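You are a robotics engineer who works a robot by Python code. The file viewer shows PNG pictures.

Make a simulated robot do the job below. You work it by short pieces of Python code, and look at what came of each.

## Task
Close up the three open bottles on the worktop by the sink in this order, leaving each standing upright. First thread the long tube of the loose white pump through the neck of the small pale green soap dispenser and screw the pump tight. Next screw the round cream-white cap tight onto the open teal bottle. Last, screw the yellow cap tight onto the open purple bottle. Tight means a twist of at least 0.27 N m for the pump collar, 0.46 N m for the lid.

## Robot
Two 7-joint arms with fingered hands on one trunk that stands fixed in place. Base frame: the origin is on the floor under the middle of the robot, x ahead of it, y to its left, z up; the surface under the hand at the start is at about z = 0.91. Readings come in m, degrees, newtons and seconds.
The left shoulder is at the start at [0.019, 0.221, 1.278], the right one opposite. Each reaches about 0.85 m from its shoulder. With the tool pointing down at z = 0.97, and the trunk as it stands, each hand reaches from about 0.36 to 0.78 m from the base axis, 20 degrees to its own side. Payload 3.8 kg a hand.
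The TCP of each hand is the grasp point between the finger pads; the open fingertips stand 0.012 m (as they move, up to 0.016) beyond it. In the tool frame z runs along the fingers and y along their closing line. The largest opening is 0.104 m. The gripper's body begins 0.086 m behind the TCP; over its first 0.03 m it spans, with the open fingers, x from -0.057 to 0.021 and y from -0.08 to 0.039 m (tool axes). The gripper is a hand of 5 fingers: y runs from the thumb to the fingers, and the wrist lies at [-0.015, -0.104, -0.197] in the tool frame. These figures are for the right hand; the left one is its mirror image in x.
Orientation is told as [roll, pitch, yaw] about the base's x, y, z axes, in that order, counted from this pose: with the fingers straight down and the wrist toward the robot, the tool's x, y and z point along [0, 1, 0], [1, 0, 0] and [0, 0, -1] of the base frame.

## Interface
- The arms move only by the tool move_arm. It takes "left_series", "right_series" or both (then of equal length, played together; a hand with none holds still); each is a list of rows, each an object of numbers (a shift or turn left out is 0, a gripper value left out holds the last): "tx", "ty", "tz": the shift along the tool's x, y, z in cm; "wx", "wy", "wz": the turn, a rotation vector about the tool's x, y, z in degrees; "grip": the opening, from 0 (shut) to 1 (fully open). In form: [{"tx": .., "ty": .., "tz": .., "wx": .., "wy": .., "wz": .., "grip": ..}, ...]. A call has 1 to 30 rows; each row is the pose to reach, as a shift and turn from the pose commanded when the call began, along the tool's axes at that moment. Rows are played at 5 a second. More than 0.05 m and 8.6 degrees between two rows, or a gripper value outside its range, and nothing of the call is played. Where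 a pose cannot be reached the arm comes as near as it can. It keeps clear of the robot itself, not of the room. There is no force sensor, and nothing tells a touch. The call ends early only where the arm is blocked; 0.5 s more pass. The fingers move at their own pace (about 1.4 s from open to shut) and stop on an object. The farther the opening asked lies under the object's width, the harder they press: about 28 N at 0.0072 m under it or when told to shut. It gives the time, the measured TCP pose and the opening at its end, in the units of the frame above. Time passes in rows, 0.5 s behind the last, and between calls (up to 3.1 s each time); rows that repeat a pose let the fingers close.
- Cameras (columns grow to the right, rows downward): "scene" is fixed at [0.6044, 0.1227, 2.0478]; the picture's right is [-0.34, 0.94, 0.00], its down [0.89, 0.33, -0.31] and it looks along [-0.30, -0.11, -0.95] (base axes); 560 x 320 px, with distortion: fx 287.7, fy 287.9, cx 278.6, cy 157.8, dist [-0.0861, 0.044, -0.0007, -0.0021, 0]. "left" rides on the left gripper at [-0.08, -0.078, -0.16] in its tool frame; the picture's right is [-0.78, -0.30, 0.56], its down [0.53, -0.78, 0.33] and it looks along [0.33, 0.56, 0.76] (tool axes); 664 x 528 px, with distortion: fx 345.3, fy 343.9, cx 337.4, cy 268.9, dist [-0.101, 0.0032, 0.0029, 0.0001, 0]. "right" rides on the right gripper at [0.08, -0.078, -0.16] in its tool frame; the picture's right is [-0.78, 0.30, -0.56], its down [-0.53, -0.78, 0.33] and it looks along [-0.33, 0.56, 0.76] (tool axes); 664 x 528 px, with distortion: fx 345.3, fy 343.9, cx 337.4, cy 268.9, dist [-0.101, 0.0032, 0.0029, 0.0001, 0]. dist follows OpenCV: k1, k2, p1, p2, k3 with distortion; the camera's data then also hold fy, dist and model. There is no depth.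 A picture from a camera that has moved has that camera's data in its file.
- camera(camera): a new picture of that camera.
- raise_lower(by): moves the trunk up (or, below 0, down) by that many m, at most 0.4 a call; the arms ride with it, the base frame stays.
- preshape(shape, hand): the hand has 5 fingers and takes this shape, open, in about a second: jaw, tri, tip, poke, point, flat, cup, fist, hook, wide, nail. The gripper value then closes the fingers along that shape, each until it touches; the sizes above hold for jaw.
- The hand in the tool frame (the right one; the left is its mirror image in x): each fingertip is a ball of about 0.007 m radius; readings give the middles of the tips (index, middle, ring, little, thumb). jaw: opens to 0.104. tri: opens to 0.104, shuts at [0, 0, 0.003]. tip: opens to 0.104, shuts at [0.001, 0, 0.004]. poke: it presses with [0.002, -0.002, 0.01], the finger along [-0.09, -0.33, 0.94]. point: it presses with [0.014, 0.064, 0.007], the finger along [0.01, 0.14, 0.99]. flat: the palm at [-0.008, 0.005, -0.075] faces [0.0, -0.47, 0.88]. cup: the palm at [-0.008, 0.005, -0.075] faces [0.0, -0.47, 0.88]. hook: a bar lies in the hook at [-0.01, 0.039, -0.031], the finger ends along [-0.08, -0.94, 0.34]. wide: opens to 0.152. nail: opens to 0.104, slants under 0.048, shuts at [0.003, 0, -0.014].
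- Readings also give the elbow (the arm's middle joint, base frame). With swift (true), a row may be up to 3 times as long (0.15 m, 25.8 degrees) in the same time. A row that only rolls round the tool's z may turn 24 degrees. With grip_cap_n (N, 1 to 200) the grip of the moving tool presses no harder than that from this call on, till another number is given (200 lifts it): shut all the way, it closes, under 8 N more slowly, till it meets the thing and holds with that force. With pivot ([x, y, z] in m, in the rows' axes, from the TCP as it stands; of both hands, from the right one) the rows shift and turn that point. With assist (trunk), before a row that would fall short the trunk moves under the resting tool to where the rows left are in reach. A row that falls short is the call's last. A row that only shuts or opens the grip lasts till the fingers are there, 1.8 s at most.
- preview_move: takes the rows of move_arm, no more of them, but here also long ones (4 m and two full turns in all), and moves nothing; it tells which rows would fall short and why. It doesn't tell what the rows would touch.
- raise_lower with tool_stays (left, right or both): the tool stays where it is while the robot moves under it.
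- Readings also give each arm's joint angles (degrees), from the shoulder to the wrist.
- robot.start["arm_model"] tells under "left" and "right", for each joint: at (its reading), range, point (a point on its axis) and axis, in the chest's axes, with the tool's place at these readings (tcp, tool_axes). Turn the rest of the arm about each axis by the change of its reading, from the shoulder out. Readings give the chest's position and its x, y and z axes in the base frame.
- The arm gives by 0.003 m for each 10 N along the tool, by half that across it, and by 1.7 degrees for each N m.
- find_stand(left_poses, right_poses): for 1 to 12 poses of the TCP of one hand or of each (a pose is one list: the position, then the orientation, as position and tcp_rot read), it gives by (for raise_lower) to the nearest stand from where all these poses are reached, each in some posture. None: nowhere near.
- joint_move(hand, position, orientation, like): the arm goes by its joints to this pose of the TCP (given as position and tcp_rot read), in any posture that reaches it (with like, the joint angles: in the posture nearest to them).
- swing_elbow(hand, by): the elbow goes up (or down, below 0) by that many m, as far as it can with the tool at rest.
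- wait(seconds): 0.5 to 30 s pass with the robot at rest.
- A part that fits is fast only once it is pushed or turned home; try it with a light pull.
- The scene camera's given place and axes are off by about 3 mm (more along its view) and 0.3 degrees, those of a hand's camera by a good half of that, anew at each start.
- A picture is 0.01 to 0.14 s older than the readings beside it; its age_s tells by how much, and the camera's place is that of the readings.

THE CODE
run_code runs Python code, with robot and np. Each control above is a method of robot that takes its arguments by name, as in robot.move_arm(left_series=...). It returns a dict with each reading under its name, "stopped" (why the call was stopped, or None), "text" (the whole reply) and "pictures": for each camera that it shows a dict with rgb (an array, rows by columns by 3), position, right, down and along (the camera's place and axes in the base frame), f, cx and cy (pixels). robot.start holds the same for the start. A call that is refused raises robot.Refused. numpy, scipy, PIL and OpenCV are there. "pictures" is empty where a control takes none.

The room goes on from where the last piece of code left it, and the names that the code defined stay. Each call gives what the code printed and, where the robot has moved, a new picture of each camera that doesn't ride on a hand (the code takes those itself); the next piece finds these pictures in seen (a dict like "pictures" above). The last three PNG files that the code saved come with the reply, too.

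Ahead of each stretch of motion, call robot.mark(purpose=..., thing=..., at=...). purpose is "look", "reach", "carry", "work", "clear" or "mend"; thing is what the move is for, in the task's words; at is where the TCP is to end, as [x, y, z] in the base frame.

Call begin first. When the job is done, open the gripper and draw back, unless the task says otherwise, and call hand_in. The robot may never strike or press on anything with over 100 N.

Request:
begin()

```text
The code runs in /workdir/runs/start0.
time: 0.0
left_position: [0.4502, 0.2789, 1.3573]
left_tcp_rot: [0.0, 0.0, 0.0]
left_opening: 0.1034
left_shape: jaw
left_fingertips: [[-0.0057, 0.0579, 0.0029], [0.0112, 0.0582, 0.003], [0.0286, 0.0602, -0.0001], [0.0432, 0.0565, -0.0191], [0.0006, -0.0585, 0.0026]]
left_joint angles: [-12.3, 122.3, 45.8, 102.8, 107.4, -76.5, 35.3]
left_elbow: [0.0817, 0.4573, 1.443]
right_position: [0.4515, -0.1923, 1.3724]
right_tcp_rot: [0.0, 0.0, 0.0]
right_opening: 0.1036
right_shape: jaw
right_fingertips: [[0.0059, 0.0577, 0.0032], [-0.0112, 0.0591, 0.0038], [-0.0279, 0.059, -0.0001], [-0.0429, 0.0565, -0.0188], [0.0007, -0.0591, 0.0021]]
right_joint angles: [104.2, 46.1, -53.1, 101.6, -103.6, 111.0, -132.5]
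right_elbow: [0.2271, -0.415, 1.3446]
trunk travel left (down, up): [-0.35, 0.106]
chest position: [-0.0199, -0.001, 1.2799]
chest axes: [[0.9995, -0.0004, -0.0315], [0.0004, 1.0, 0.0], [0.0315, 0.0, 0.9995]]
at 0 s; pictures: scene
```

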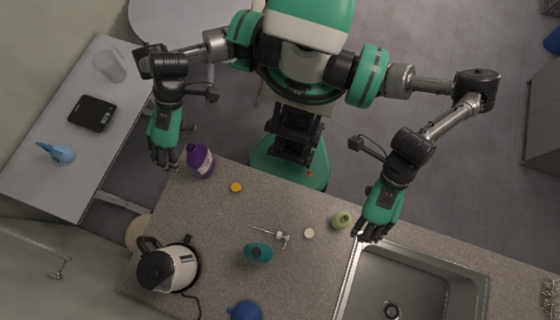

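```python
from PIL import Image
import cv2, json
print(robot.start.keys())
print(robot.start['arm_model'])
def save(p,name,scale=1,crop=None):
    im=Image.fromarray(p['rgb'])
    if crop: im=im.crop(crop)
    if scale!=1: im=im.resize((int(im.width*scale),int(im.height*scale)),Image.BICUBIC)
    im.save(name)
S=robot.camera(camera='scene')['pictures']['scene']
L=robot.camera(camera='left')['pictures']['left']
R=robot.camera(camera='right')['pictures']['right']
for p in (S,L,R): print({k:v for k,v in p.items() if k!='rgb'})
save(S,'s.png',5,(150,120,400,320)); save(L,'l.png',1.5); save(R,'r.png',1.5)
```

```text
dict_keys(['stopped', 'text', 'time', 'left_position', 'left_tcp_rot', 'left_opening', 'left_shape', 'left_fingertips', 'left_joint angles', 'left_elbow', 'right_position', 'right_tcp_rot', 'right_opening', 'right_shape', 'right_fingertips', 'right_joint angles', 'right_elbow', 'trunk travel left (down, up)', 'chest position', 'chest axes', 'pictures', 'arm_model'])
{'left': {'at': [-12.33, 122.34, 45.81, 102.84, 107.41, -76.51, 35.33], 'range': [[-66.0, 170.0], [-23.0, 147.0], [-147.0, 147.0], [2.0, 144.0], [-164.0, 164.0], [-115.0, 115.0], [-172.0, 172.0]], 'point': [[0.0398, 0.152, 0.0003], [0.0398, 0.2211, 0.0003], [0.0498, 0.2951, 0.046], [0.0971, 0.4564, 0.166], [0.1859, 0.4193, 0.2171], [0.3565, 0.294, 0.2876], [0.391, 0.294, 0.2447]], 'axis': [[0.0, -1.0, 0.0], [0.977, 0.0, -0.2134], [-0.1142, -0.8449, -0.5226], [0.5748, 0.3729, -0.7284], [-0.7646, 0.5618, -0.3159], [-0.45, -0.8162, -0.3623], [-0.627, -0.0001, 0.779]], 'slides': [False, False, False, False, False, False, False], 'tcp': [0.4672, 0.279, 0.0938], 'tool_axes': [[-0.0006, 1.0, -0.0004], [0.9995, 0.0006, 0.0319], [0.0319, -0.0003, -0.9995]]}, 'right': {'at': [104.24, 46.1, -53.14, 101.58, -103.63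, 110.98, -132.52], 'range': [[-66.0, 170.0], [-23.0, 147.0], [-147.0, 147.0], [2.0, 144.0], [-164.0, 164.0], [-115.0, 115.0], [-172.0, 172.0]], 'point': [[0.0398, -0.1521, 0.0002], [0.0398, -0.2211, 0.0002], [0.0986, -0.2843, 0.0152], [0.2482, -0.4152, 0.0715], [0.2982, -0.3605, 0.1515], [0.358, -0.207, 0.3019], [0.3924, -0.207, 0.259]], 'axis': [[0.0, -1.0, 0.0], [0.2461, 0.0, -0.9692], [0.672, -0.7206, 0.1706], [-0.6158, -0.4159, 0.6692], [0.2679, 0.6882, 0.6743], [-0.5749, 0.6758, -0.4613], [0.6259, 0.0002, -0.7799]], 'slides': [False, False, False, False, False, False, False], 'tcp': [0.4684, -0.192, 0.1079], 'tool_axes': [[-0.0002, 1.0, 0.0], [0.9995, 0.0002, 0.0305], [0.0305, 0.0001, -0.9995]]}}
{'position': array([0.6044, 0.1227, 2.0478]), 'right': array([-0.3433,  0.9392,  0.    ]), 'down': array([ 0.8915,  0.3258, -0.3148]), 'along': array([-0.2957, -0.1081, -0.9492]), 'f': 287.7, 'cx': 278.6, 'cy': 157.8, 'fy': 287.9, 'dist': array([-0.0861,  0.044 , -0.0007, -0.0021,  0.    ]), 'model': 'radial', 'age_s': 0.045}
{'position': array([0.3718, 0.1989, 1.5176]), 'right': array([-0.2976, -0.7758, -0.5564]), 'down': array([-0.777 ,  0.5354, -0.3311]), 'along': array([ 0.5548,  0.3338, -0.762 ]), 'f': 345.3, 'cx': 337.4, 'cy': 268.9, 'fy': 343.9, 'dist': array([-1.01e-01,  3.20e-03,  2.90e-03,  1.00e-04,  0.00e+00]), 'model': 'radial', 'age_s': 0.027}
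{'position': array([ 0.3749, -0.1102,  1.5331]), 'right': array([ 0.2954, -0.7768,  0.5562]), 'down': array([-0.7777, -0.5337, -0.3321]), 'along': array([ 0.5548, -0.3345, -0.7618]), 'f': 345.3, 'cx': 337.4, 'cy': 268.9, 'fy': 343.9, 'dist': array([-1.01e-01,  3.20e-03,  2.90e-03,  1.00e-04,  0.00e+00]), 'model': 'radial', 'age_s': 0.026}
at 0 s; pictures: s.png, l.png, r.png
```

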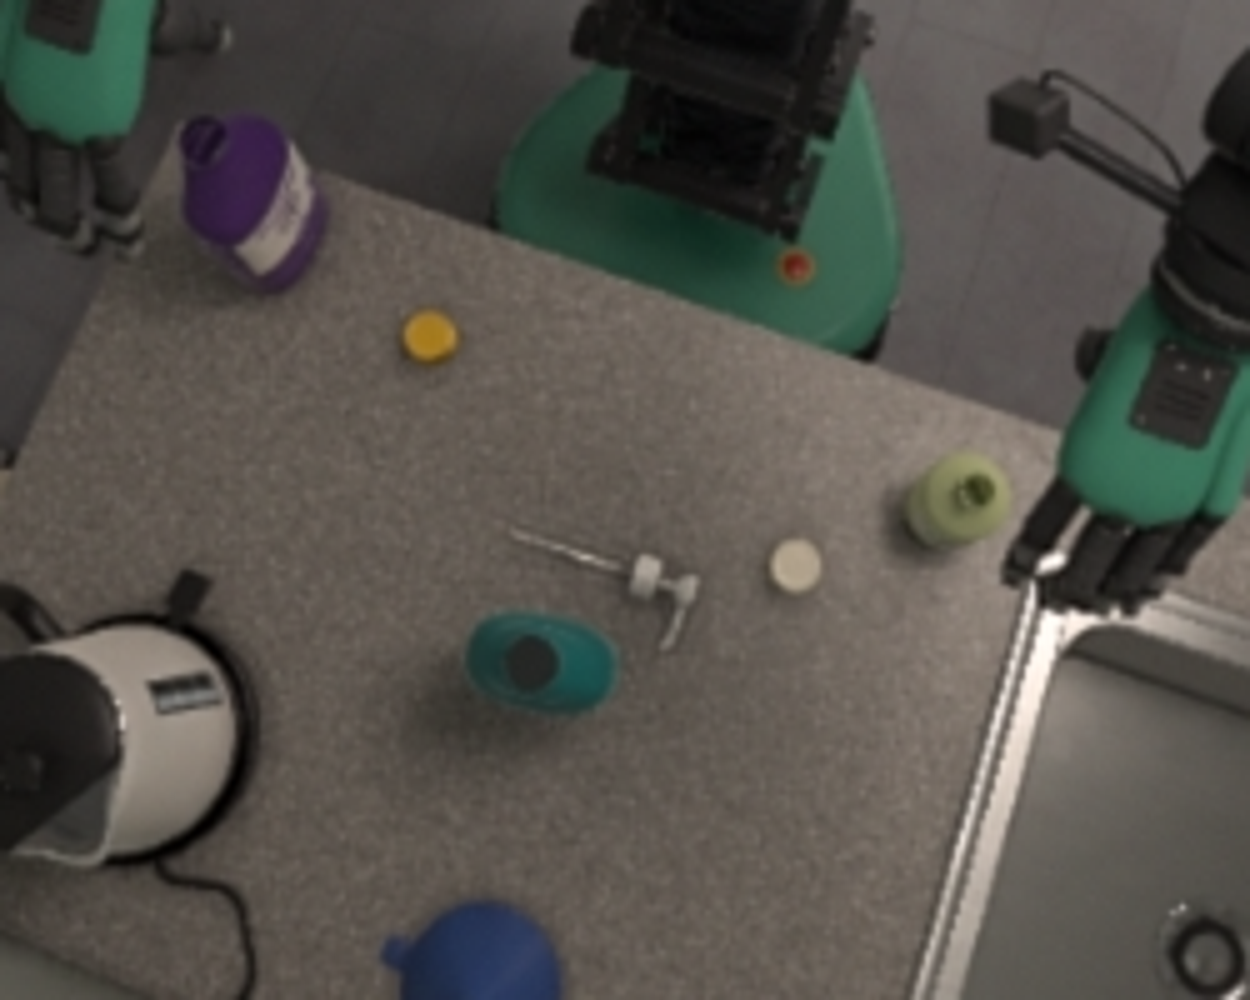

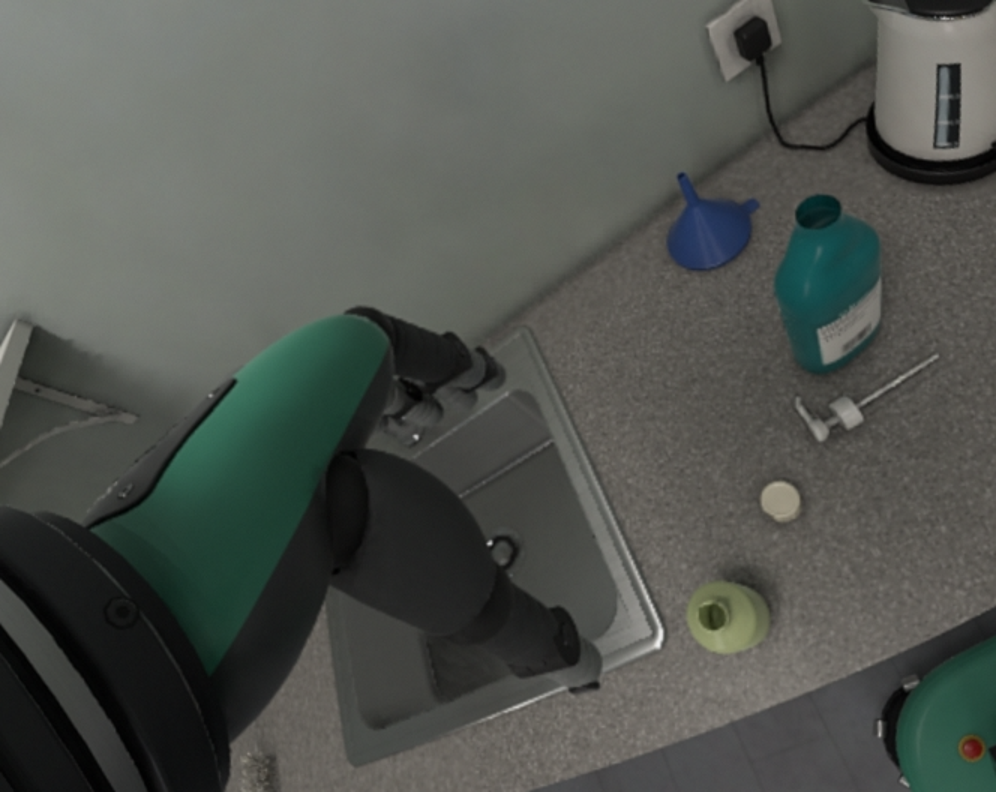

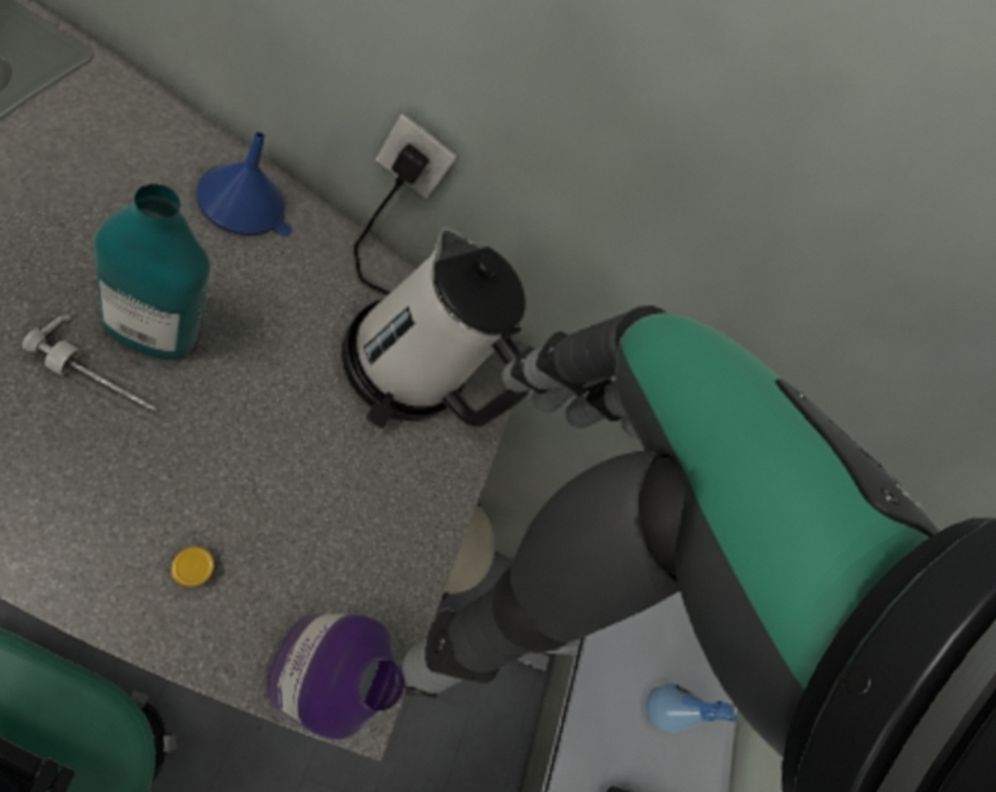

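```python
from scipy.spatial.transform import Rotation as Rot
from scipy.optimize import least_squares
def K(p): return np.array([[p['f'],0,p['cx']],[0,p['fy'],p['cy']],[0,0,1.]])
def camR(p):
    M=np.array([p['right'],p['down'],p['along']]).T
    u,s,v=np.linalg.svd(M); return u@v
def ray(p,uv):
    n=cv2.undistortPointsIter(np.array([[uv]],float),K(p),np.array(p['dist'],float),None,None,(3,100,1e-10))[0,0]
    d=camR(p)@np.array([n[0],n[1],1.]); return np.array(p['position']),d/np.linalg.norm(d)
def proj(p,X):
    X=np.atleast_2d(np.array(X,float)); c=(X-p['position'])@camR(p)
    o=cv2.projectPoints(c,np.zeros(3),np.zeros(3),K(p),np.array(p['dist'],float))[0][:,0]
    return o
def onz(p,uv,z):
    o,d=ray(p,uv); return o+d*(z-o[2])/d[2]
def tri(*a):
    A=np.zeros((3,3));b=np.zeros(3);rs=[]
    for p,uv in a:
        o,d=ray(p,uv);M=np.eye(3)-np.outer(d,d);A+=M;b+=M@o;rs.append((o,M))
    X=np.linalg.solve(A,b); return X,[round(float(np.linalg.norm(M@(X-o))),4) for o,M in rs]
from PIL import ImageDraw
def zoom(p,box,sc,pts=None,lines=None,grid=10,gam=1.0):
    x0,y0,x1,y1=box
    a=p['rgb']
    if gam!=1: a=(255*(a/255.)**gam).astype(np.uint8)
    im=Image.fromarray(a).crop(box).resize((int((x1-x0)*sc),int((y1-y0)*sc)),Image.BICUBIC)
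    d=ImageDraw.Draw(im)
    f=lambda u,v:((u-x0+.5)*sc,(v-y0+.5)*sc)
    if grid:
        for u in range(int(np.ceil(x0/grid))*grid,x1,grid):
            x=f(u,0)[0]; d.line([x,0,x,6],fill='yellow'); d.text((x+2,6),str(u),fill='yellow')
        for v in range(int(np.ceil(y0/grid))*grid,y1,grid):
            y=f(0,v)[1]; d.line([0,y,6,y],fill='yellow'); d.text((8,y-5),str(v),fill='yellow')
        for u in range(int(np.ceil(x0/grid))*grid,x1,grid):
            for v in range(int(np.ceil(y0/grid))*grid,y1,grid):
                x,y=f(u,v); d.ellipse([x-1,y-1,x+1,y+1],fill='yellow')
    if pts is not None:
        for u,v in proj(p,pts):
            x,y=f(u,v); d.ellipse([x-2,y-2,x+2,y+2],fill='red')
    if lines is not None:
        for ln in lines:
            d.line([f(u,v) for u,v in proj(p,ln)],fill='red')
    return im
def cat(ims,name,cols=None):
    cols=cols or len(ims)
    w=max(i.width for i in ims);h=max(i.height for i in ims)
    rows=(len(ims)+cols-1)//cols
    o=Image.new('RGB',(w*cols,h*rows))
    for k,i in enumerate(ims): o.paste(i,((k%cols)*w,(k//cols)*h))
    o.save(name)
S0,L0,R0=S,L,R
cat([zoom(L,(500,120,640,310),6)],'a.png')
cat([zoom(R,(0,110,150,290),6)],'b.png')
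cat([zoom(L,(445,305,545,445),6),zoom(R,(105,350,280,500),5.5)],'c.png')
```

```text
at 0 s; pictures: a.png, b.png, c.png
```

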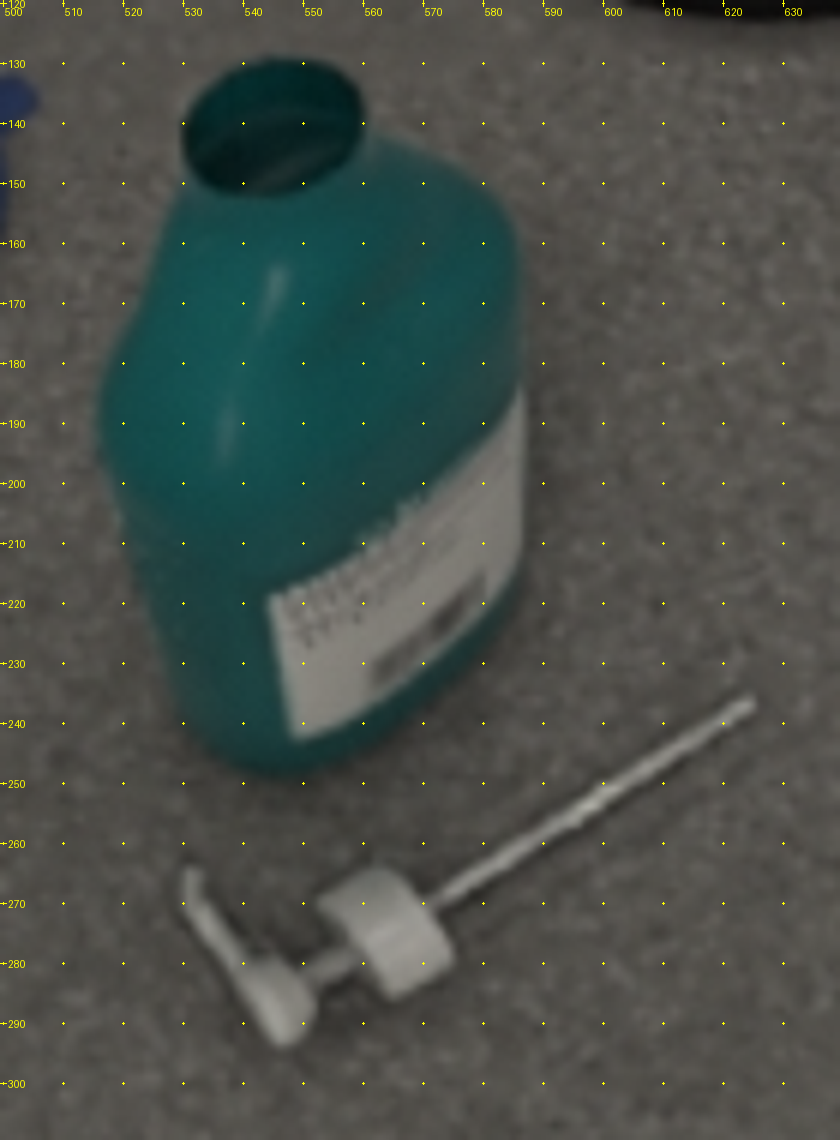

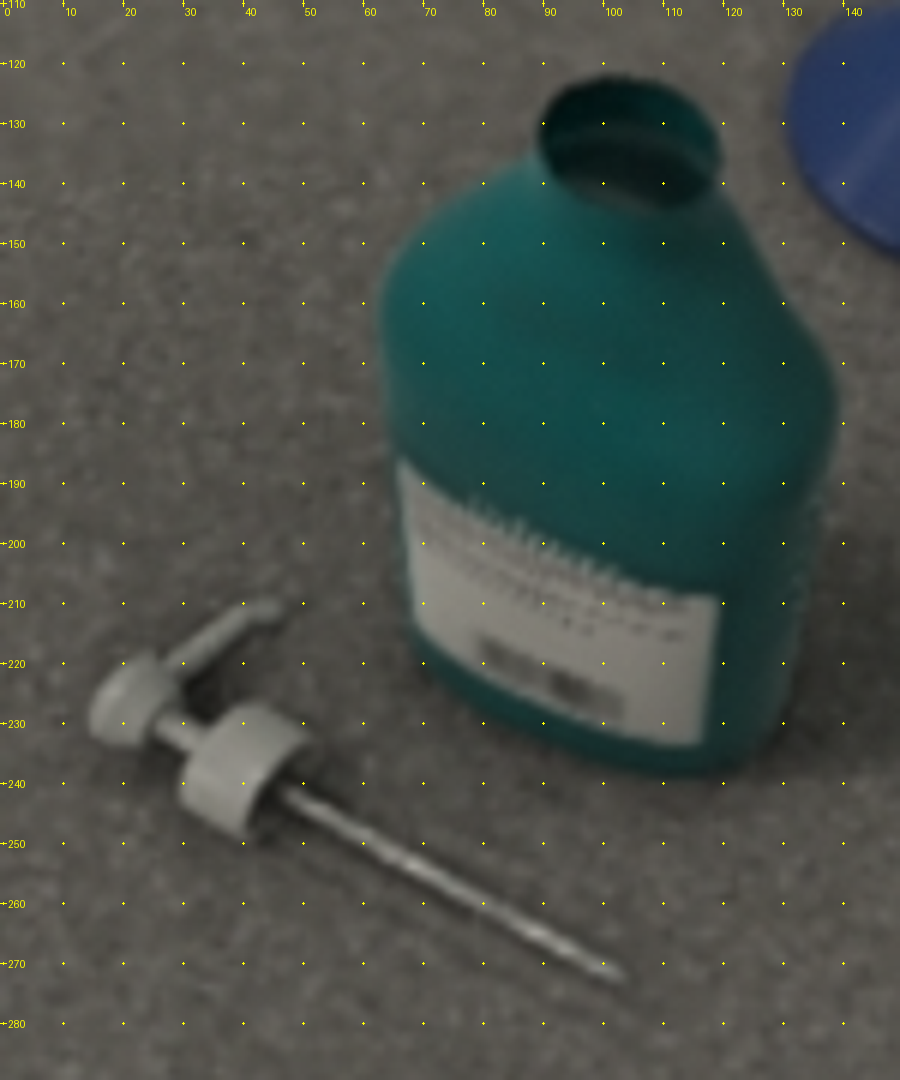

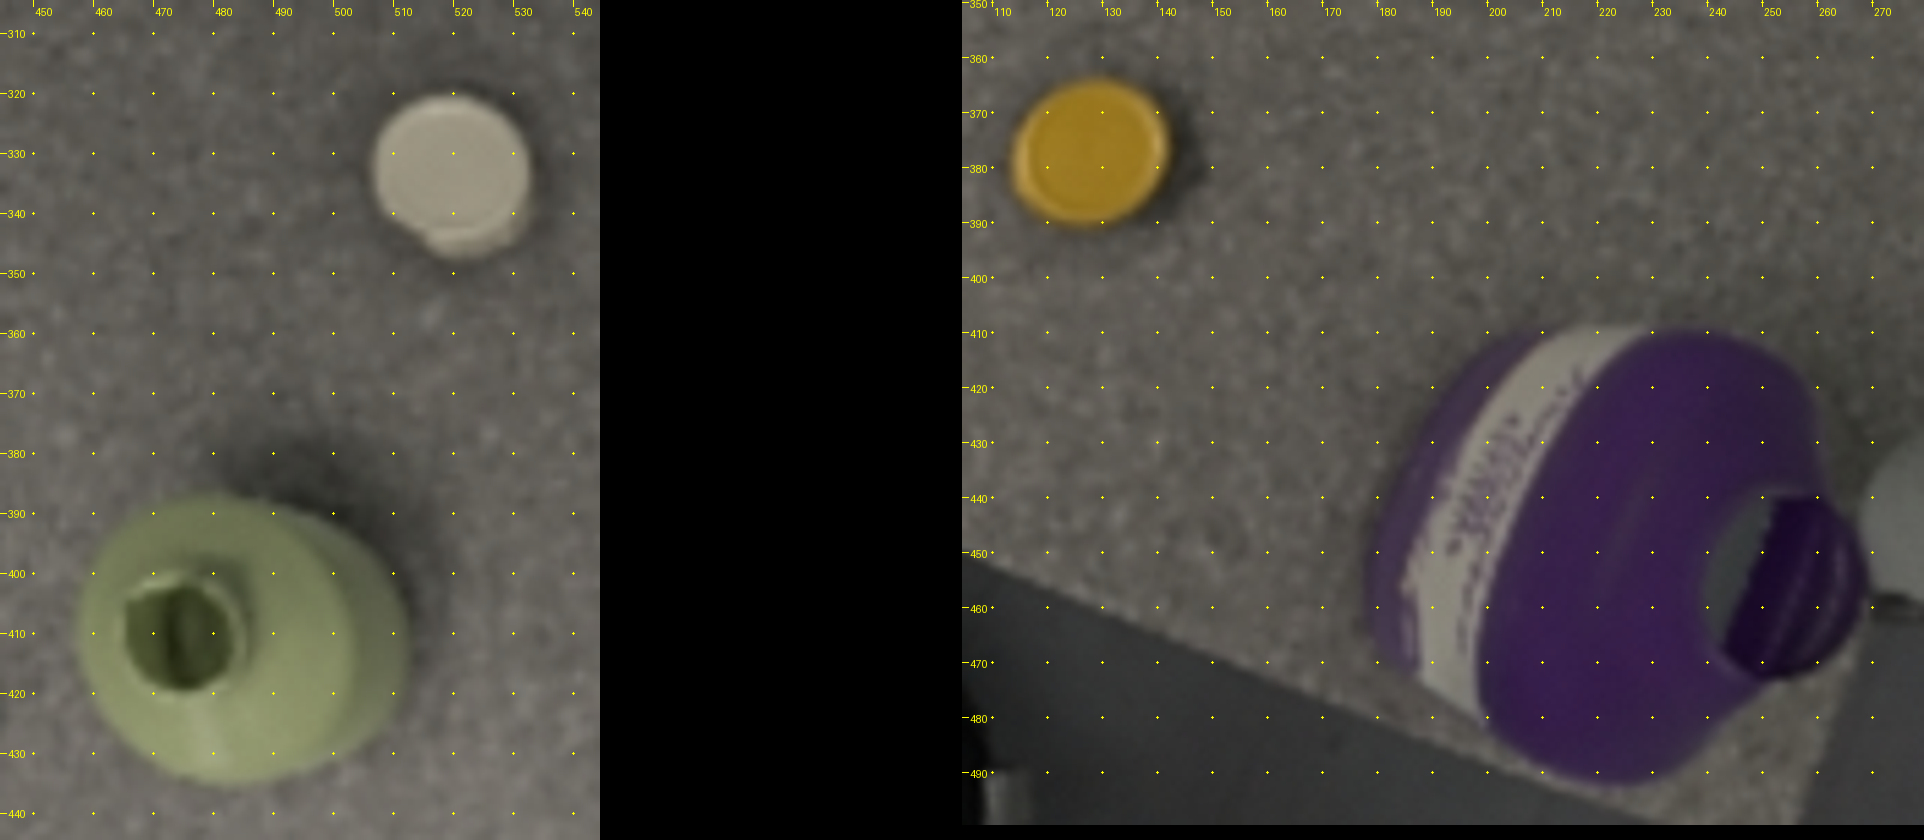

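```python
# average several frames to cut grain
def avg(cam,n=6):
    ps=[robot.camera(camera=cam)['pictures'][cam] for _ in range(n)]
    p=dict(ps[-1]); p['rgb']=np.mean([q['rgb'].astype(float) for q in ps],0).round().astype(np.uint8); return p
S0=avg('scene',6)
cat([zoom(S0,(180,135,250,200),12,grid=5)],'a.png')
cat([zoom(S0,(238,215,320,270),14,grid=5)],'b.png')
cat([zoom(S0,(320,200,362,240),16,grid=5)],'c.png')
```

```text
at 0 s; pictures: a.png, b.png, c.png
```

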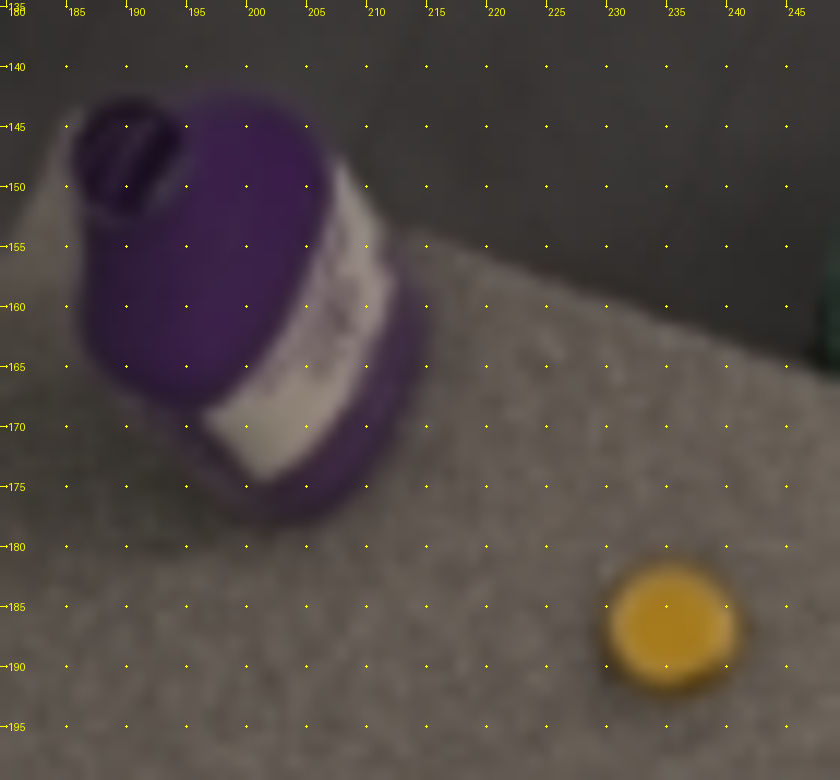

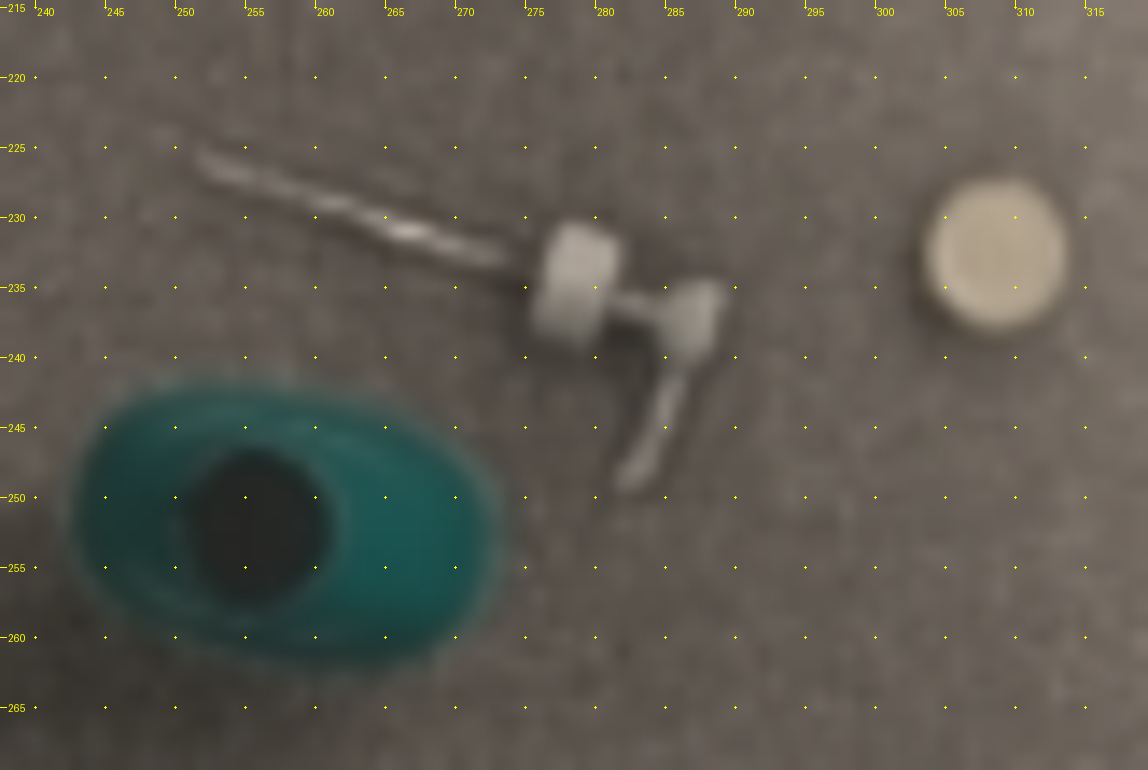

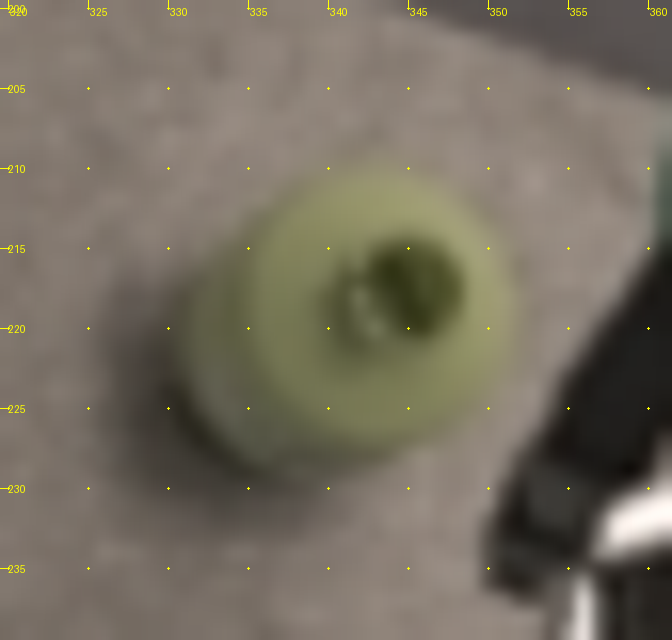

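```python
np.set_printoptions(precision=4,suppress=True,linewidth=150)
print('teal neck',tri((L0,(545,140.7)),(R0,(104.4,133.5)),(S0,(255.8,252.1))))
print('teal neck LR',tri((L0,(545,140.7)),(R0,(104.4,133.5))))
print('tube tip',tri((L0,(625,236.5)),(R0,(103.5,272)),(S0,(251.5,225.7))))
print('tube tip LR',tri((L0,(625,236.5)),(R0,(103.5,272))))
print('collar',tri((L0,(563.8,274.8)),(R0,(40,237.7)),(S0,(278.6,234.9))))
print('head',tri((L0,(545.8,286.3)),(R0,(21.8,226)),(S0,(286.8,237.5))))
print('nozzle tip',tri((L0,(531.3,264.5)),(R0,(46,211)),(S0,(282,249))))
print('cream',tri((L0,(519.6,332.3)),(S0,(308.6,232.5))))
print('yellow',tri((R0,(127.8,377.2)),(S0,(235.6,186.6))))
print('green neck',tri((L0,(474,410.5)),(S0,(345.2,217.3))))
print('purple neck',tri((R0,(254,456)),(S0,(190.3,147.8))))
print('corner', tri((R0,(255.5,506)),(S0,(186,142.5))))
for uv in [(215,154),(249,166),(350,201)]: print(onz(S0,uv,.91))
```

```text
teal neck (array([0.6255, 0.0595, 1.1497]), [0.002, 0.0018, 0.0018])
teal neck LR (array([0.623 , 0.0599, 1.1523]), [0.0012, 0.0012])
tube tip (array([ 0.5466, -0.0029,  0.9392]), [0.0029, 0.003, 0.0043])
tube tip LR (array([ 0.5449, -0.0006,  0.9421]), [0.0018, 0.0018])
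collar (array([0.543 , 0.103 , 0.9401]), [0.0018, 0.002, 0.0028])
head (array([0.5418, 0.1346, 0.9417]), [0.0026, 0.0019, 0.0022])
nozzle tip (array([0.5877, 0.1311, 0.927 ]), [0.0011, 0.0008, 0.0009])
cream (array([0.4981, 0.2049, 0.9365]), [0.0004, 0.0004])
yellow (array([ 0.4289, -0.1187,  0.9446]), [0.0021, 0.0021])
green neck (array([0.4156, 0.3016, 1.0396]), [0.0005, 0.0005])
purple neck (array([ 0.3908, -0.2712,  1.1405]), [0.0019, 0.0019])
corner (array([ 0.3315, -0.381 ,  0.9509]), [0.0018, 0.0018])
[ 0.3258 -0.2633  0.91  ]
[ 0.3254 -0.1094  0.91  ]
[0.3228 0.3241 0.91  ]
at 0 s; pictures: none, as the robot has not moved
```

```python
L0=avg('left',6);R0=avg('right',6)
def ortho(p,x0,x1,y0,y1,z,res=0.001):
    xs=np.arange(x1,x0,-res);ys=np.arange(y1,y0,-res)
    X,Y=np.meshgrid(xs,ys,indexing='ij')
    P=np.stack([X,Y,np.full_like(X,z)],-1).reshape(-1,3)
    uv=proj(p,P).reshape(X.shape+(2,)).astype(np.float32)
    return cv2.remap(p['rgb'],uv[...,0],uv[...,1],cv2.INTER_CUBIC)
ims=[Image.fromarray(ortho(p,0.3,0.85,-0.42,0.45,0.915)) for p in (L0,R0,S0)]
cat(ims,'a.png',2)
def hp(a):
    g=a.astype(np.float32).mean(2); return cv2.GaussianBlur(g,(0,0),1)-cv2.GaussianBlur(g,(0,0),5)
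def match(p,q,x,y,z,w=0.03,s=0.02):
    a=hp(ortho(p,x-w,x+w,y-w,y+w,z));b=hp(ortho(q,x-w-s,x+w+s,y-w-s,y+w+s,z))
    r=cv2.matchTemplate(b,a,cv2.TM_CCOEFF_NORMED); _,m,_,l=cv2.minMaxLoc(r)
    j,i=l
    if 0<i<r.shape[0]-1 and 0<j<r.shape[1]-1:
        di=.5*(r[i-1,j]-r[i+1,j])/(r[i-1,j]-2*r[i,j]+r[i+1,j]);dj=.5*(r[i,j-1]-r[i,j+1])/(r[i,j-1]-2*r[i,j]+r[i,j+1])
    else: di=dj=0
    A=np.array([x,y,z]);B=np.array([x+s-(i+di)*.001,y+s-(j+dj)*.001,z])
    return m,proj(p,A)[0],proj(q,B)[0],B-A
for x,y in [(0.48,0.04),(0.48,0.0),(0.5,-0.02),(0.47,0.08),(0.65,0.2),(0.72,0.2),(0.62,0.18),(0.78,0.22)]:
    m,a,b,d=match(L0,R0,x,y,0.915); print(x,y,round(m,2),d,tri((L0,a),(R0,b)),a,b)
```

```text
0.48 0.04 0.95 [0.0018 0.0044 0.    ] (array([0.4794, 0.0422, 0.9234]), [0.0009, 0.0009]) [627.2997 290.3008] [ 50.6265 295.9383]
0.48 0.0 0.35 [0.0019 0.0042 0.    ] (array([0.4795, 0.0026, 0.9231]), [0.001, 0.001]) [651.5222 276.0393] [ 74.7086 309.3952]
0.5 -0.02 0.23 [0.0015 0.0041 0.    ] (array([ 0.4991, -0.0172,  0.9229]), [0.0008, 0.0008]) [654.0862 258.2601] [ 94.5539 305.4617]
0.47 0.08 0.39 [0.0017 0.0046 0.    ] (array([0.4694, 0.0817, 0.9239]), [0.0009, 0.0009]) [607.1682 309.788 ] [ 22.1837 287.4446]
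0.65 0.2 0.89 [0.0022 0.005  0.    ] (array([0.6469, 0.2   , 0.9243]), [0.001, 0.001]) [476.5425 260.2344] [ 36.4225 164.3151]
0.72 0.2 0.63 [0.0024 0.0057 0.    ] (array([0.7153, 0.2   , 0.9254]), [0.0011, 0.0011]) [457.7661 232.4622] [ 64.7765 139.4616]
0.62 0.18 0.92 [0.0022 0.0049 0.    ] (array([0.6174, 0.1803, 0.9241]), [0.0011, 0.0011]) [495.3023 267.1567] [ 33.7108 182.4787]
0.78 0.22 0.65 [0.0027 0.0062 0.    ] (array([0.7738, 0.2197, 0.9263]), [0.0012, 0.0012]) [434.7139 216.815 ] [ 78.2798 114.6549]
at 0 s; pictures: a.png
```

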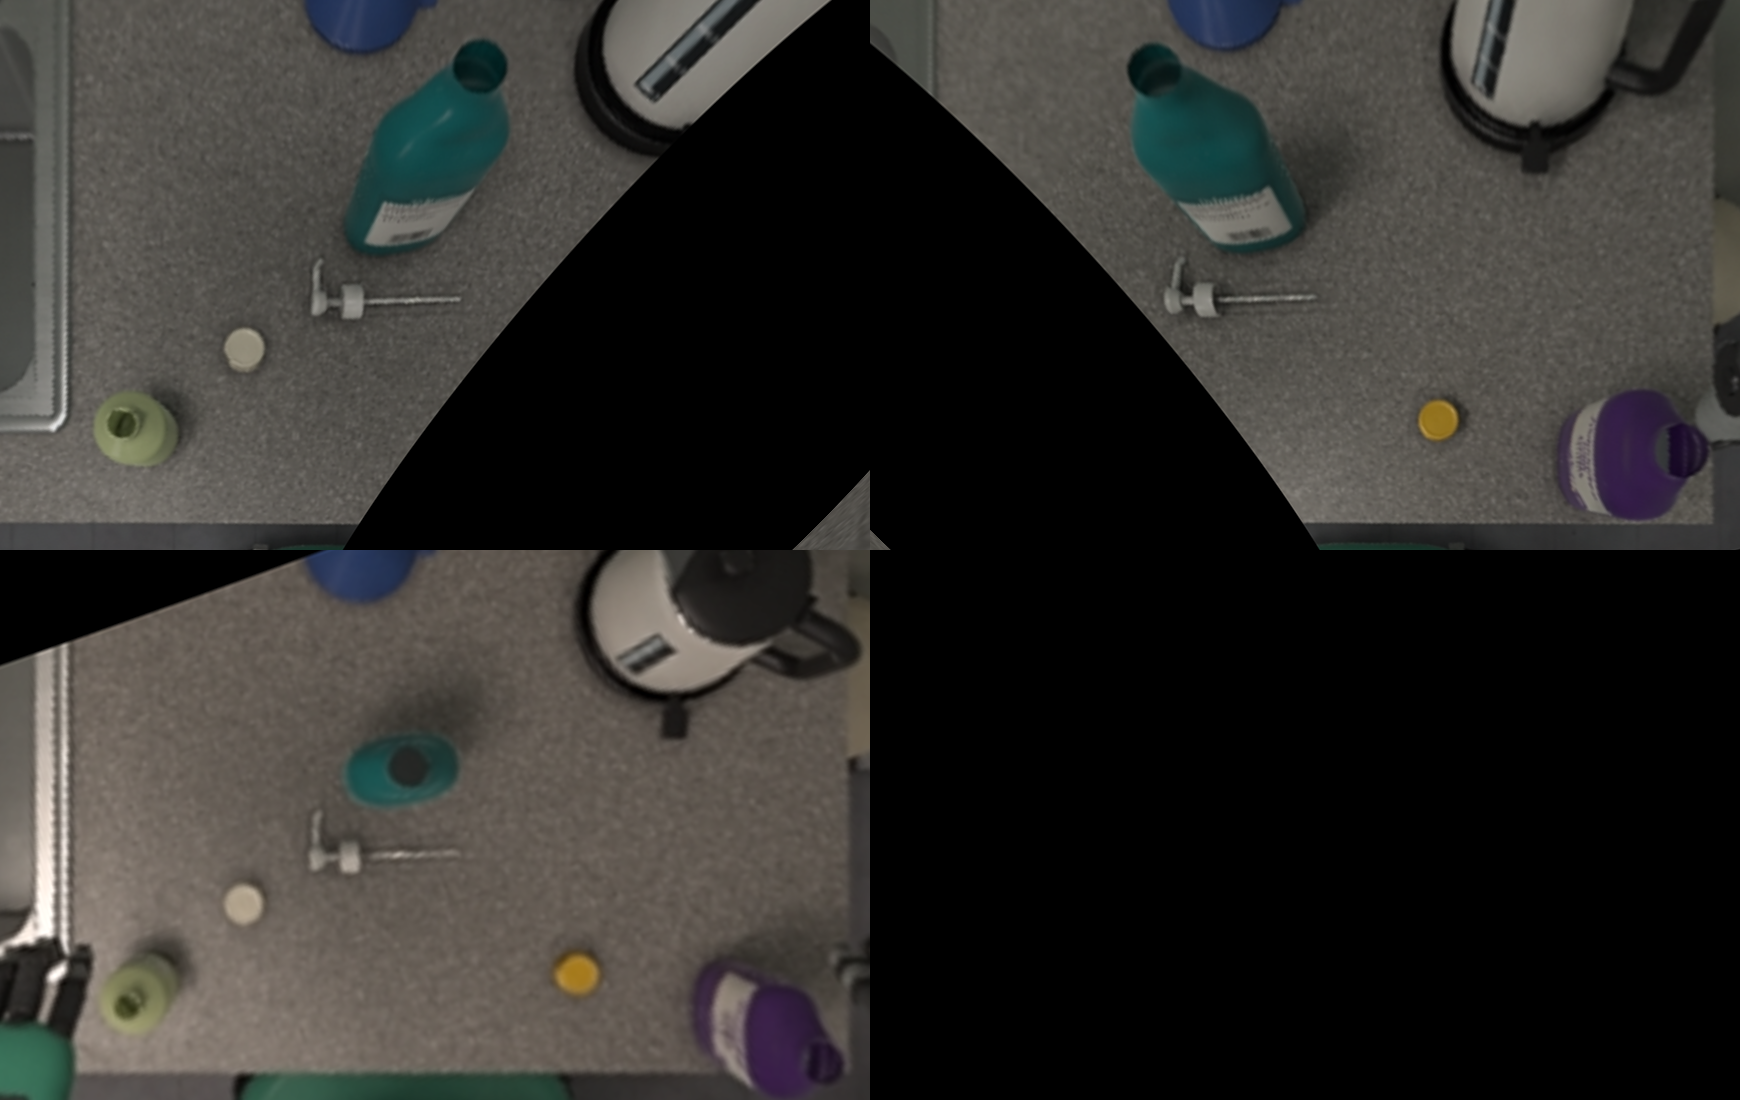

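```python
r=robot.camera(camera='left'); print(r['text']); print(r.keys())
AM=robot.start['arm_model']
R_0=np.array([[0,1,0],[1,0,0],[0,0,-1.]]).T
def rpy2R(e): return Rot.from_euler('xyz',e,degrees=True).as_matrix()@R_0
def R2rpy(R): return Rot.from_matrix(R@R_0.T).as_euler('xyz',degrees=True)
def Rz(a): return Rot.from_euler('z',a,degrees=True).as_matrix()
def Rx(a): return Rot.from_euler('x',a,degrees=True).as_matrix()
def Ry(a): return Rot.from_euler('y',a,degrees=True).as_matrix()
def rod(a,t):
    Kx=np.array([[0,-a[2],a[1]],[a[2],0,-a[0]],[-a[1],a[0],0]]); return np.eye(3)+np.sin(t)*Kx+(1-np.cos(t))*Kx@Kx
def orth(M):
    u,s,v=np.linalg.svd(M); return u@v
CH=(np.array(robot.start['chest position']),orth(np.array(robot.start['chest axes']).T))
def fk(h,q,ch=None,full=False):
    m=AM[h]; cp,cR=ch or CH
    R=cR.copy();t=cp.copy();pts=[];axs=[]
    for i in range(7):
        a=np.array(m['axis'][i]);a/=np.linalg.norm(a);p=np.array(m['point'][i])
        pts.append(R@p+t);axs.append(R@a)
        Q=rod(a,np.radians(q[i]-m['at'][i])); t=t+R@(p-Q@p); R=R@Q
    P=R@np.array(m['tcp'])+t; RR=R@orth(np.array(m['tool_axes']).T)
    return (P,RR,np.array(pts),np.array(axs)) if full else (P,RR)
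def ik(h,P,R,q0,ch=None,it=60,center=0.0,marg=2):
    rg=np.array(AM[h]['range']);q=np.array(q0,float);mid=rg.mean(1);hw=(rg[:,1]-rg[:,0])/2
    for k in range(it):
        p,r,pts,axs=fk(h,q,ch,True)
        e=np.r_[P-p,0.25*Rot.from_matrix(R@r.T).as_rotvec()]
        J=np.r_[np.cross(axs,p-pts).T,0.25*axs.T]
        W=np.ones(7)
        for _ in range(3):
            Jw=J*W; Ji=Jw.T@np.linalg.inv(Jw@Jw.T+1e-4*np.eye(6))
            dq=Ji@e
            if center and k<it-8:
                g=-center*((q-mid)/hw)**5*W; dq+=g-Ji@(Jw@g)
            dq=np.degrees(dq)*W; s=np.abs(dq).max()
            if s>15: dq*=15/s
            bad=((q+dq<rg[:,0]+marg)&(dq<0))|((q+dq>rg[:,1]-marg)&(dq>0))
            if not bad.any(): break
            W[bad]=0
        q=np.clip(q+dq,rg[:,0]+marg,rg[:,1]-marg)
        if np.linalg.norm(e)<2e-4 and not center: break
    p,r=fk(h,q,ch)
    return q,np.linalg.norm(np.r_[P-p,0.25*Rot.from_matrix(R@r.T).as_rotvec()])
for h in ('left','right'):
    P,Rr,pts,axs=fk(h,robot.start[h+'_joint angles'],None,True); print(P,R2rpy(Rr));print(pts)
```

```text
taken
dict_keys(['stopped', 'text', 'taken', 'pictures'])
[0.4502 0.2782 1.3592] [-0.0583 -0.0731  0.0321]
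[[0.02   0.151  1.2789]
 [0.02   0.2201 1.2789]
 [0.0314 0.2941 1.3243]
 [0.0824 0.4555 1.4426]
 [0.1728 0.4185 1.491 ]
 [0.3455 0.2933 1.5563]
 [0.3787 0.2933 1.5124]]
[ 0.4514 -0.1931  1.3728] [0.0268 0.0943 0.0034]
[[ 0.0198 -0.1531  1.2788]
 [ 0.0198 -0.2221  1.2788]
 [ 0.079  -0.2853  1.2919]
 [ 0.2303 -0.4163  1.3434]
 [ 0.2828 -0.3616  1.4218]
 [ 0.3473 -0.2082  1.5703]
 [ 0.3803 -0.2082  1.5263]]
at 0 s; pictures: none, as the robot has not moved
```

```python
import time
rng=np.random.default_rng(0)
def sols(h,P,R,ch=None,n=10,center=0.3):
    rg=np.array(AM[h]['range']);out=[]
    for k in range(n):
        q0=rg.mean(1)+(rng.random(7)-.5)*(rg[:,1]-rg[:,0])*.8
        q,e=ik(h,P,R,q0,ch,it=50,center=center)
        if e<1e-3:
            mg=np.minimum(q-rg[:,0],rg[:,1]-q).min()
            if not any(np.abs(q-o[1]).max()<8 for o in out): out.append((mg,q))
    return sorted(out,key=lambda o:-o[0])
G=np.array([0.4156,0.3016,1.025]);T=np.array([0.6255,0.0595,1.14]);Pu=np.array([0.391,-0.271,1.135])
t0=time.time()
for nm,P in (('green',G),('teal',T),('purple',Pu)):
  for h in ('left','right'):
    for dz in (0,0.1):
        ch=(CH[0]+[0,0,dz],CH[1]); s=''
        for yaw in range(-180,180,30):
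            o=sols(h,P,rpy2R([0,0,yaw]),ch,n=5)
            s+=f'{yaw}:{int(o[0][0]) if o else "-"} '
        print(nm,h,dz,s)
print(time.time()-t0)
```

```text
green left 0 -180:7 -150:4 -120:21 -90:42 -60:33 -30:21 0:12 30:11 60:16 90:10 120:8 150:- 
green left 0.1 -180:2 -150:20 -120:29 -90:49 -60:39 -30:27 0:19 30:18 60:24 90:9 120:14 150:13 
green right 0 -180:- -150:- -120:- -90:- -60:- -30:- 0:- 30:- 60:7 90:3 120:- 150:- 
green right 0.1 -180:- -150:- -120:- -90:- -60:- -30:- 0:- 30:- 60:4 90:- 120:- 150:- 
teal left 0 -180:- -150:- -120:- -90:- -60:34 -30:43 0:46 30:27 60:18 90:- 120:- 150:- 
teal left 0.1 -180:- -150:- -120:- -90:- -60:32 -30:2 0:42 30:36 60:21 90:- 120:- 150:- 
teal right 0 -180:- -150:- -120:- -90:- -60:- -30:11 0:25 30:31 60:25 90:- 120:- 150:- 
teal right 0.1 -180:- -150:- -120:- -90:- -60:- -30:12 0:25 30:28 60:18 90:- 120:- 150:- 
purple left 0 -180:- -150:- -120:2 -90:12 -60:15 -30:9 0:- 30:- 60:- 90:- 120:- 150:- 
purple left 0.1 -180:- -150:- -120:2 -90:13 -60:14 -30:8 0:- 30:- 60:- 90:- 120:- 150:- 
purple right 0 -180:7 -150:3 -120:2 -90:- -60:12 -30:5 0:5 30:13 60:24 90:33 120:19 150:11 
purple right 0.1 -180:5 -150:3 -120:- -90:5 -60:12 -30:5 0:5 30:13 60:24 90:37 120:28 150:14 
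11.708470106124878
at 0 s; pictures: none, as the robot has not moved
```

```python
for x,y in [(0.48,0.04),(0.40,0.12),(0.38,0.2),(0.65,0.2),(0.72,0.2),(0.6,0.28),(0.7,0.29)]:
    m,a,b,d=match(L0,S0,x,y,0.915,w=0.035,s=0.012); print('LS',x,y,round(m,2),d,tri((L0,a),(S0,b)))
for x,y in [(0.48,0.04),(0.42,-0.03),(0.52,-0.1),(0.55,-0.2),(0.57,-0.32),(0.62,-0.1),(0.68,0.2),(0.75,0.25)]:
    m,a,b,d=match(R0,S0,x,y,0.915,w=0.035,s=0.012); print('RS',x,y,round(m,2),d,tri((R0,a),(S0,b)))
r=robot.preview_move(right_series=[dict(tx=10,ty=5,tz=10),dict(tx=29,ty=5,tz=33,wx=-20)])
print(r)
```

```text
LS 0.48 0.04 0.68 [ 0.0014 -0.0012  0.    ] (array([0.4809, 0.0385, 0.9097]), [0.0001, 0.0001])
LS 0.4 0.12 0.73 [ 0.001  -0.0014  0.    ] (array([0.4001, 0.1189, 0.9088]), [0.0004, 0.0004])
LS 0.38 0.2 0.66 [ 0.0006 -0.0011  0.    ] (array([0.3799, 0.1996, 0.9108]), [0.0004, 0.0004])
LS 0.65 0.2 0.82 [ 0.0009 -0.0001  0.    ] (array([0.6509, 0.2   , 0.913 ]), [0.0, 0.0])
LS 0.72 0.2 0.85 [0.001  0.0003 0.    ] (array([0.7212, 0.2002, 0.9129]), [0.0002, 0.0002])
LS 0.6 0.28 0.8 [0.0003 0.     0.    ] (array([0.6003, 0.2801, 0.9143]), [0.0, 0.0])
LS 0.7 0.29 0.82 [0.0002 0.0006 0.    ] (array([0.7003, 0.2904, 0.9145]), [0.0003, 0.0003])
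RS 0.48 0.04 0.71 [-0.0004 -0.0057  0.    ] (array([0.4795, 0.0363, 0.9256]), [0.0017, 0.0017])
RS 0.42 -0.03 0.75 [ 0.0002 -0.0058  0.    ] (array([ 0.4206, -0.0328,  0.9268]), [0.002, 0.002])
RS 0.52 -0.1 0.75 [ 0.0003 -0.0054  0.    ] (array([ 0.5196, -0.102 ,  0.9226]), [0.0023, 0.0023])
RS 0.55 -0.2 0.78 [ 0.0005 -0.0049  0.    ] (array([ 0.5498, -0.2015,  0.9192]), [0.0023, 0.0023])
RS 0.57 -0.32 0.75 [ 0.0011 -0.0048  0.    ] (array([ 0.5707, -0.3226,  0.9145]), [0.0023, 0.0023])
RS 0.62 -0.1 0.79 [-0.0001 -0.005   0.    ] (array([ 0.6188, -0.1019,  0.9211]), [0.0021, 0.0021])
RS 0.68 0.2 0.72 [-0.0016 -0.005   0.    ] (array([0.6771, 0.1953, 0.9226]), [0.0012, 0.0012])
RS 0.75 0.25 0.78 [-0.0021 -0.0049  0.    ] (array([0.7463, 0.245 , 0.9223]), [0.001, 0.001])
{'stopped': None, 'text': 'every row is in reach\nright fingertips at the last pose, as now bent (base frame): [[0.556, 0.104, 1.059], [0.557, 0.087, 1.059], [0.556, 0.07, 1.062], [0.548, 0.055, 1.08], [0.446, 0.098, 1.02]]', 'every row is in reach': '', 'right fingertips at the last pose, as now bent (base frame)': [[0.556, 0.104, 1.059], [0.557, 0.087, 1.059], [0.556, 0.07, 1.062], [0.548, 0.055, 1.08], [0.446, 0.098, 1.02]], 'pictures': {}}
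at 0 s; pictures: scene
```

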